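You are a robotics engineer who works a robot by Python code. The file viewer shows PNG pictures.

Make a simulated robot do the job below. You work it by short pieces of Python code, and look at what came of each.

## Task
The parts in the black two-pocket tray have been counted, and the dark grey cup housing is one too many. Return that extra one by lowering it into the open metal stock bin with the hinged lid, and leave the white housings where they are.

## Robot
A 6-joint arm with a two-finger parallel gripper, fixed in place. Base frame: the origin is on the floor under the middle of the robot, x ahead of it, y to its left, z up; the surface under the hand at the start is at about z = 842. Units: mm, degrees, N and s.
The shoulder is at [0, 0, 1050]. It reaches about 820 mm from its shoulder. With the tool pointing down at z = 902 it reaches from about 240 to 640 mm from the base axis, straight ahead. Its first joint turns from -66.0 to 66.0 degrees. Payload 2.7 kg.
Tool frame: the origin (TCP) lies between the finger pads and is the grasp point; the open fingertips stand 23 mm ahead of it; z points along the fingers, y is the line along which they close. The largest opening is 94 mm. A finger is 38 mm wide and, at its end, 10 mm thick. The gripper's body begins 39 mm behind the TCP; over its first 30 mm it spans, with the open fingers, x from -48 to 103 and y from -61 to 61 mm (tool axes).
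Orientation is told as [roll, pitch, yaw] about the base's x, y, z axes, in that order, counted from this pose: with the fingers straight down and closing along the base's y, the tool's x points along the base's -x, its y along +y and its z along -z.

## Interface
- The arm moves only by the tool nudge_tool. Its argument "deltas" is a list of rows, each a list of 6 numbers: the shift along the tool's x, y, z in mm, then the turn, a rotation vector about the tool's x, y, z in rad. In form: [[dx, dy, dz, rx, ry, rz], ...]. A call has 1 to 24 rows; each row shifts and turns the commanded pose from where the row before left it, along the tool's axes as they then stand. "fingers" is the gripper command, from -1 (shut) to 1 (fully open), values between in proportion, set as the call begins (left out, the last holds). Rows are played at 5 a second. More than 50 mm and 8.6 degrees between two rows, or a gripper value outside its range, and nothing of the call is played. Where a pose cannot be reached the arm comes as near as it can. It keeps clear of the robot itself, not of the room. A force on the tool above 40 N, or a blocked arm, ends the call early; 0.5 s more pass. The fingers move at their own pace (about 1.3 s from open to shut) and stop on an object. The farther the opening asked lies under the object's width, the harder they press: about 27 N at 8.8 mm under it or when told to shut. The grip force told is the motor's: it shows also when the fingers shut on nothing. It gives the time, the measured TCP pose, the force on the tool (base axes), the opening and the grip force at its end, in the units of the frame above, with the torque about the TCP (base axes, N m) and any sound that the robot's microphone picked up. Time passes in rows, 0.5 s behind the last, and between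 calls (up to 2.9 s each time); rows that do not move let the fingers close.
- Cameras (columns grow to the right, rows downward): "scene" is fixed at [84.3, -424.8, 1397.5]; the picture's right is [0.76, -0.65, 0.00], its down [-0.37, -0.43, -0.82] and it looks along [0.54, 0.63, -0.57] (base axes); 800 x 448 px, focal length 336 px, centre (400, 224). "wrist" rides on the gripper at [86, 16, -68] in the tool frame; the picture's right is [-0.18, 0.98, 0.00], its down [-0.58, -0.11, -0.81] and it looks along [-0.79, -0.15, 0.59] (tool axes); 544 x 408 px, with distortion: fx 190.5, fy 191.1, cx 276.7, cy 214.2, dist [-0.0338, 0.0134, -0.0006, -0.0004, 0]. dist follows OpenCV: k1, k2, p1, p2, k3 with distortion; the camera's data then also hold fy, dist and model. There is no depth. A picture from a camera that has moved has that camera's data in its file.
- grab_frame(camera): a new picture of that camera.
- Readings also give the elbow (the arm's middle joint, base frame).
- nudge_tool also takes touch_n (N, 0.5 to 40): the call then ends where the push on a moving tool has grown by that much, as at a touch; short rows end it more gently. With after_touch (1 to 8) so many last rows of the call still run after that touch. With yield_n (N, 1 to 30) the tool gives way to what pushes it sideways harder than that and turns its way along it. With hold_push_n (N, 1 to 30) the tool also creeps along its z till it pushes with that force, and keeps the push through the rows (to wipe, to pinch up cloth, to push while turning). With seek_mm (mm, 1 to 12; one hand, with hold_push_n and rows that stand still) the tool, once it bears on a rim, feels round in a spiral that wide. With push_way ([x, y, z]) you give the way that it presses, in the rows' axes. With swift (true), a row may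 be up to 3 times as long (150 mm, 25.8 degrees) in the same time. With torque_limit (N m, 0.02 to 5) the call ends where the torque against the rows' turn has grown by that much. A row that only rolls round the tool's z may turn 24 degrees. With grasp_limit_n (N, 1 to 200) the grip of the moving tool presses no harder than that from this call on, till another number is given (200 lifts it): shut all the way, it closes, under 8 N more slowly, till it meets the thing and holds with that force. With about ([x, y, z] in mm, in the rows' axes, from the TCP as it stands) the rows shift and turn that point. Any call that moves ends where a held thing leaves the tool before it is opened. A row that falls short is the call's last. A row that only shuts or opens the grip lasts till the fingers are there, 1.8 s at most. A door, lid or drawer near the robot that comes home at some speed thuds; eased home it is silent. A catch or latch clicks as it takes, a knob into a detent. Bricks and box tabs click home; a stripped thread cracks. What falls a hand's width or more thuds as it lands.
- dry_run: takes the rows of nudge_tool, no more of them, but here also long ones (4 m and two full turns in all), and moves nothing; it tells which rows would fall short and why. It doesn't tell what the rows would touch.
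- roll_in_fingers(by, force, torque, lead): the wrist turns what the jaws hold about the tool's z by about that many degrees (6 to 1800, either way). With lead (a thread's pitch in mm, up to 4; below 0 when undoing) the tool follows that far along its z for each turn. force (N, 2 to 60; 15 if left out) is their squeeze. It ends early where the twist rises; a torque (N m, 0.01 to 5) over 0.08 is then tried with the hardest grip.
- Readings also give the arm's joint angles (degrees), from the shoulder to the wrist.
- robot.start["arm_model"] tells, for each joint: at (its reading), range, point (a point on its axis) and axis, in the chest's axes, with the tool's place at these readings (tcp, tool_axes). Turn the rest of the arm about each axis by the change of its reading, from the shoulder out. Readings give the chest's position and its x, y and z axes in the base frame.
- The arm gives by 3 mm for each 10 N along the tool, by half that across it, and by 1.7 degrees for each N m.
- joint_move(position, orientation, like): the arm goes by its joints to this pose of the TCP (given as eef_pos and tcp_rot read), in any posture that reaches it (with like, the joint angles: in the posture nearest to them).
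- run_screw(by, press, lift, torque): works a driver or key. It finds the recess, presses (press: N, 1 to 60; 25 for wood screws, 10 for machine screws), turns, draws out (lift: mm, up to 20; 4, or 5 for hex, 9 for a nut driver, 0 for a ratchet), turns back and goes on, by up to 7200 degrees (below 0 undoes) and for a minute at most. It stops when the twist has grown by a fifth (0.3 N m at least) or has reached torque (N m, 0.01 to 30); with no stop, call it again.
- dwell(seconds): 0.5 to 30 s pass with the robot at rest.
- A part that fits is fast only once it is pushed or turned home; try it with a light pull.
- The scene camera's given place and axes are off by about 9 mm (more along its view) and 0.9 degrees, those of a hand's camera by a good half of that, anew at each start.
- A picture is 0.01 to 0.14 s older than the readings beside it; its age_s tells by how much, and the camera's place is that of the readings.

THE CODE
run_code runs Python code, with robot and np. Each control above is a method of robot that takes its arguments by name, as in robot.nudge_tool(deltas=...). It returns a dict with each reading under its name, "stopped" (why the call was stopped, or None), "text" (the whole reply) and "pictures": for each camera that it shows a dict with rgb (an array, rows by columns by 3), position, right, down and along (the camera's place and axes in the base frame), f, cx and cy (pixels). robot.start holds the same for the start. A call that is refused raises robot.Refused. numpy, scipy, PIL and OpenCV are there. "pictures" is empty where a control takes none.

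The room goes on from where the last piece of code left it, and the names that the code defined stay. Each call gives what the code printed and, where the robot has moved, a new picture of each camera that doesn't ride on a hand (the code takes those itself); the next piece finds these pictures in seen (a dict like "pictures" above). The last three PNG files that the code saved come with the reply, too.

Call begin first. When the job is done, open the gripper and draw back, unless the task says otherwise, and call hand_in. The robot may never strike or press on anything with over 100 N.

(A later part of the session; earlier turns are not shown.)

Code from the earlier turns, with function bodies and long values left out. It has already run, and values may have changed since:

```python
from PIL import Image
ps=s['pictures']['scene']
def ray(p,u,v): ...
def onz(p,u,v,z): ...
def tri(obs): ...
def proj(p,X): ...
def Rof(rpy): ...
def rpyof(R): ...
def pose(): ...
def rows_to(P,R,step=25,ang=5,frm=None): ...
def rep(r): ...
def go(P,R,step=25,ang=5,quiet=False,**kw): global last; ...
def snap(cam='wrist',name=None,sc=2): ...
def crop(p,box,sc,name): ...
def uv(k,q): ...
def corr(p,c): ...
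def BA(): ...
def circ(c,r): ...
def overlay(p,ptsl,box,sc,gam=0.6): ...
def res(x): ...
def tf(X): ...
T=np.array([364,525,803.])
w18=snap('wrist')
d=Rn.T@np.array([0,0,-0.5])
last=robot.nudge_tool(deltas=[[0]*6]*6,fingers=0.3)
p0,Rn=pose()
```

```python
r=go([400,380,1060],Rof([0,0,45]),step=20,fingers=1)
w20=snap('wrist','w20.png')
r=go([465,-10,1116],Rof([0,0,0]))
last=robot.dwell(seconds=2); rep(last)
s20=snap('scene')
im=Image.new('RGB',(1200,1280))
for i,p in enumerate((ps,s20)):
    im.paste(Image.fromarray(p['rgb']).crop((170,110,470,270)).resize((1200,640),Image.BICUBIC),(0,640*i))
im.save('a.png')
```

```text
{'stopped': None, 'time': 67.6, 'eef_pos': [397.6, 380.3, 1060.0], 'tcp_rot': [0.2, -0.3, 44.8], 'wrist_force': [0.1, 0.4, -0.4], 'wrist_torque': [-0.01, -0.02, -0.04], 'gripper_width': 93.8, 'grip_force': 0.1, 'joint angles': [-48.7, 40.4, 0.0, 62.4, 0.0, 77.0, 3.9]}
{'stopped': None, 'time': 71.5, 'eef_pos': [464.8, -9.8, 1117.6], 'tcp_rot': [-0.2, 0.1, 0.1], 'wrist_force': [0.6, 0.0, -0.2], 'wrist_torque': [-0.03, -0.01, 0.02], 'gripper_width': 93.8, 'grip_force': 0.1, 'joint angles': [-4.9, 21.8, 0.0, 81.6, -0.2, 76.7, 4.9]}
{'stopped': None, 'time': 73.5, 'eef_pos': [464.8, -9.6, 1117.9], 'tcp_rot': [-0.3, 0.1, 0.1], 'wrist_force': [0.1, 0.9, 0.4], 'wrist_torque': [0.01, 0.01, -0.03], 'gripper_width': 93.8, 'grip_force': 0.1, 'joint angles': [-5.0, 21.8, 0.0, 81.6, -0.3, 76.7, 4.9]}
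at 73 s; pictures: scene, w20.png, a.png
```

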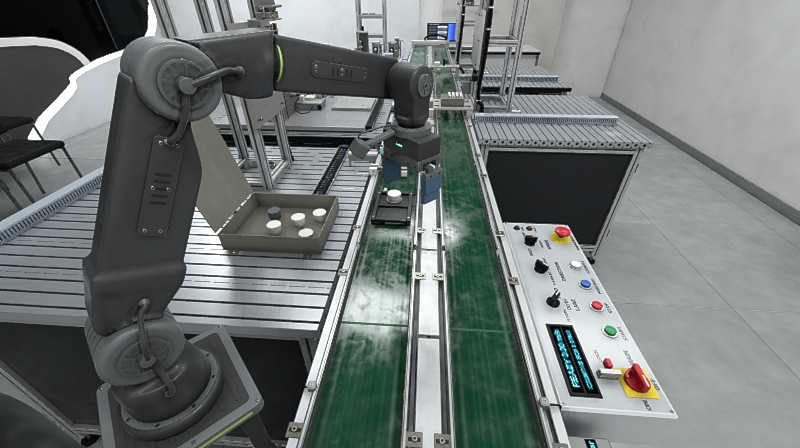

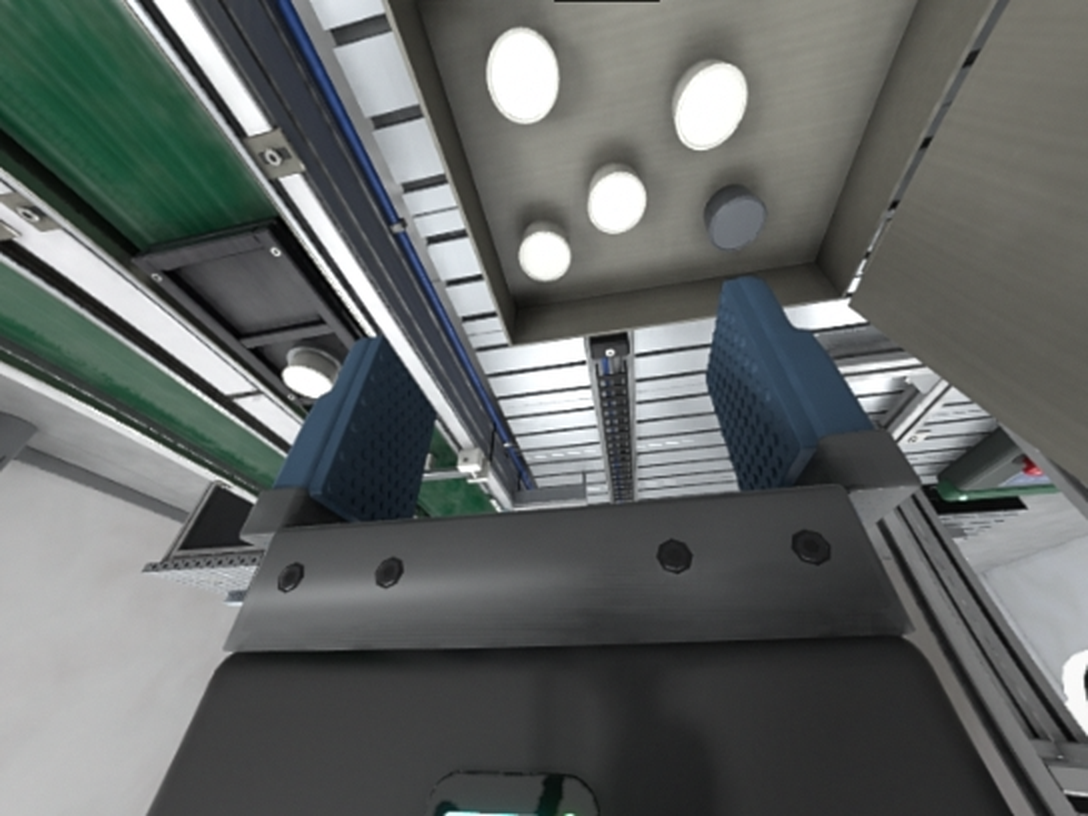

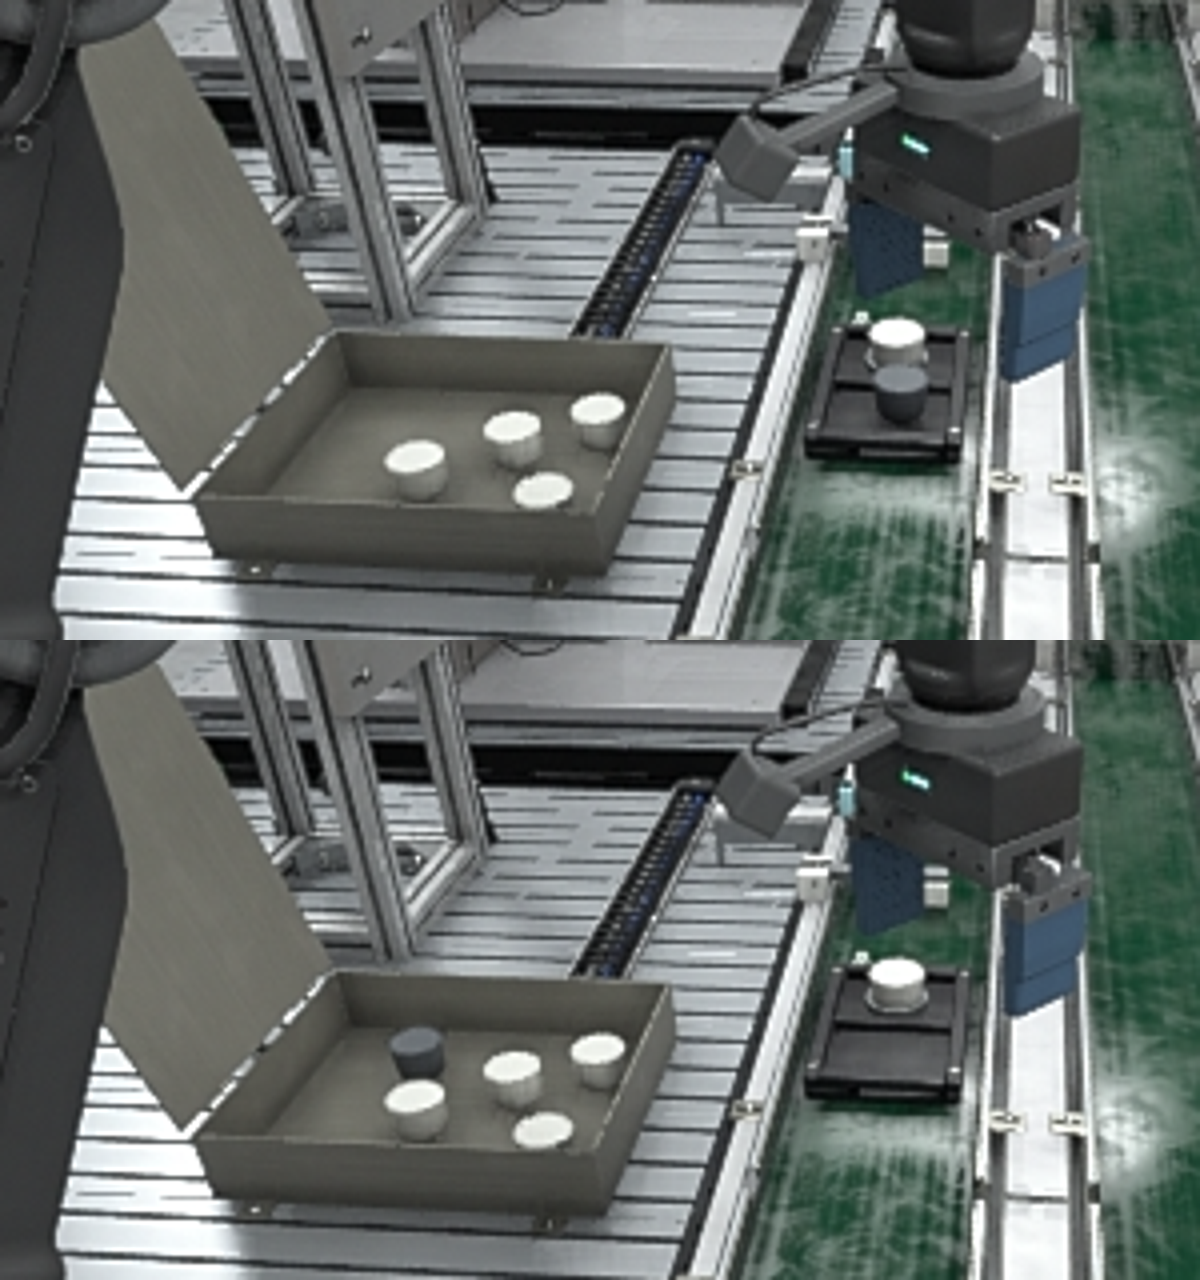

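Request:
hand_in()

```text
Handed in.
```

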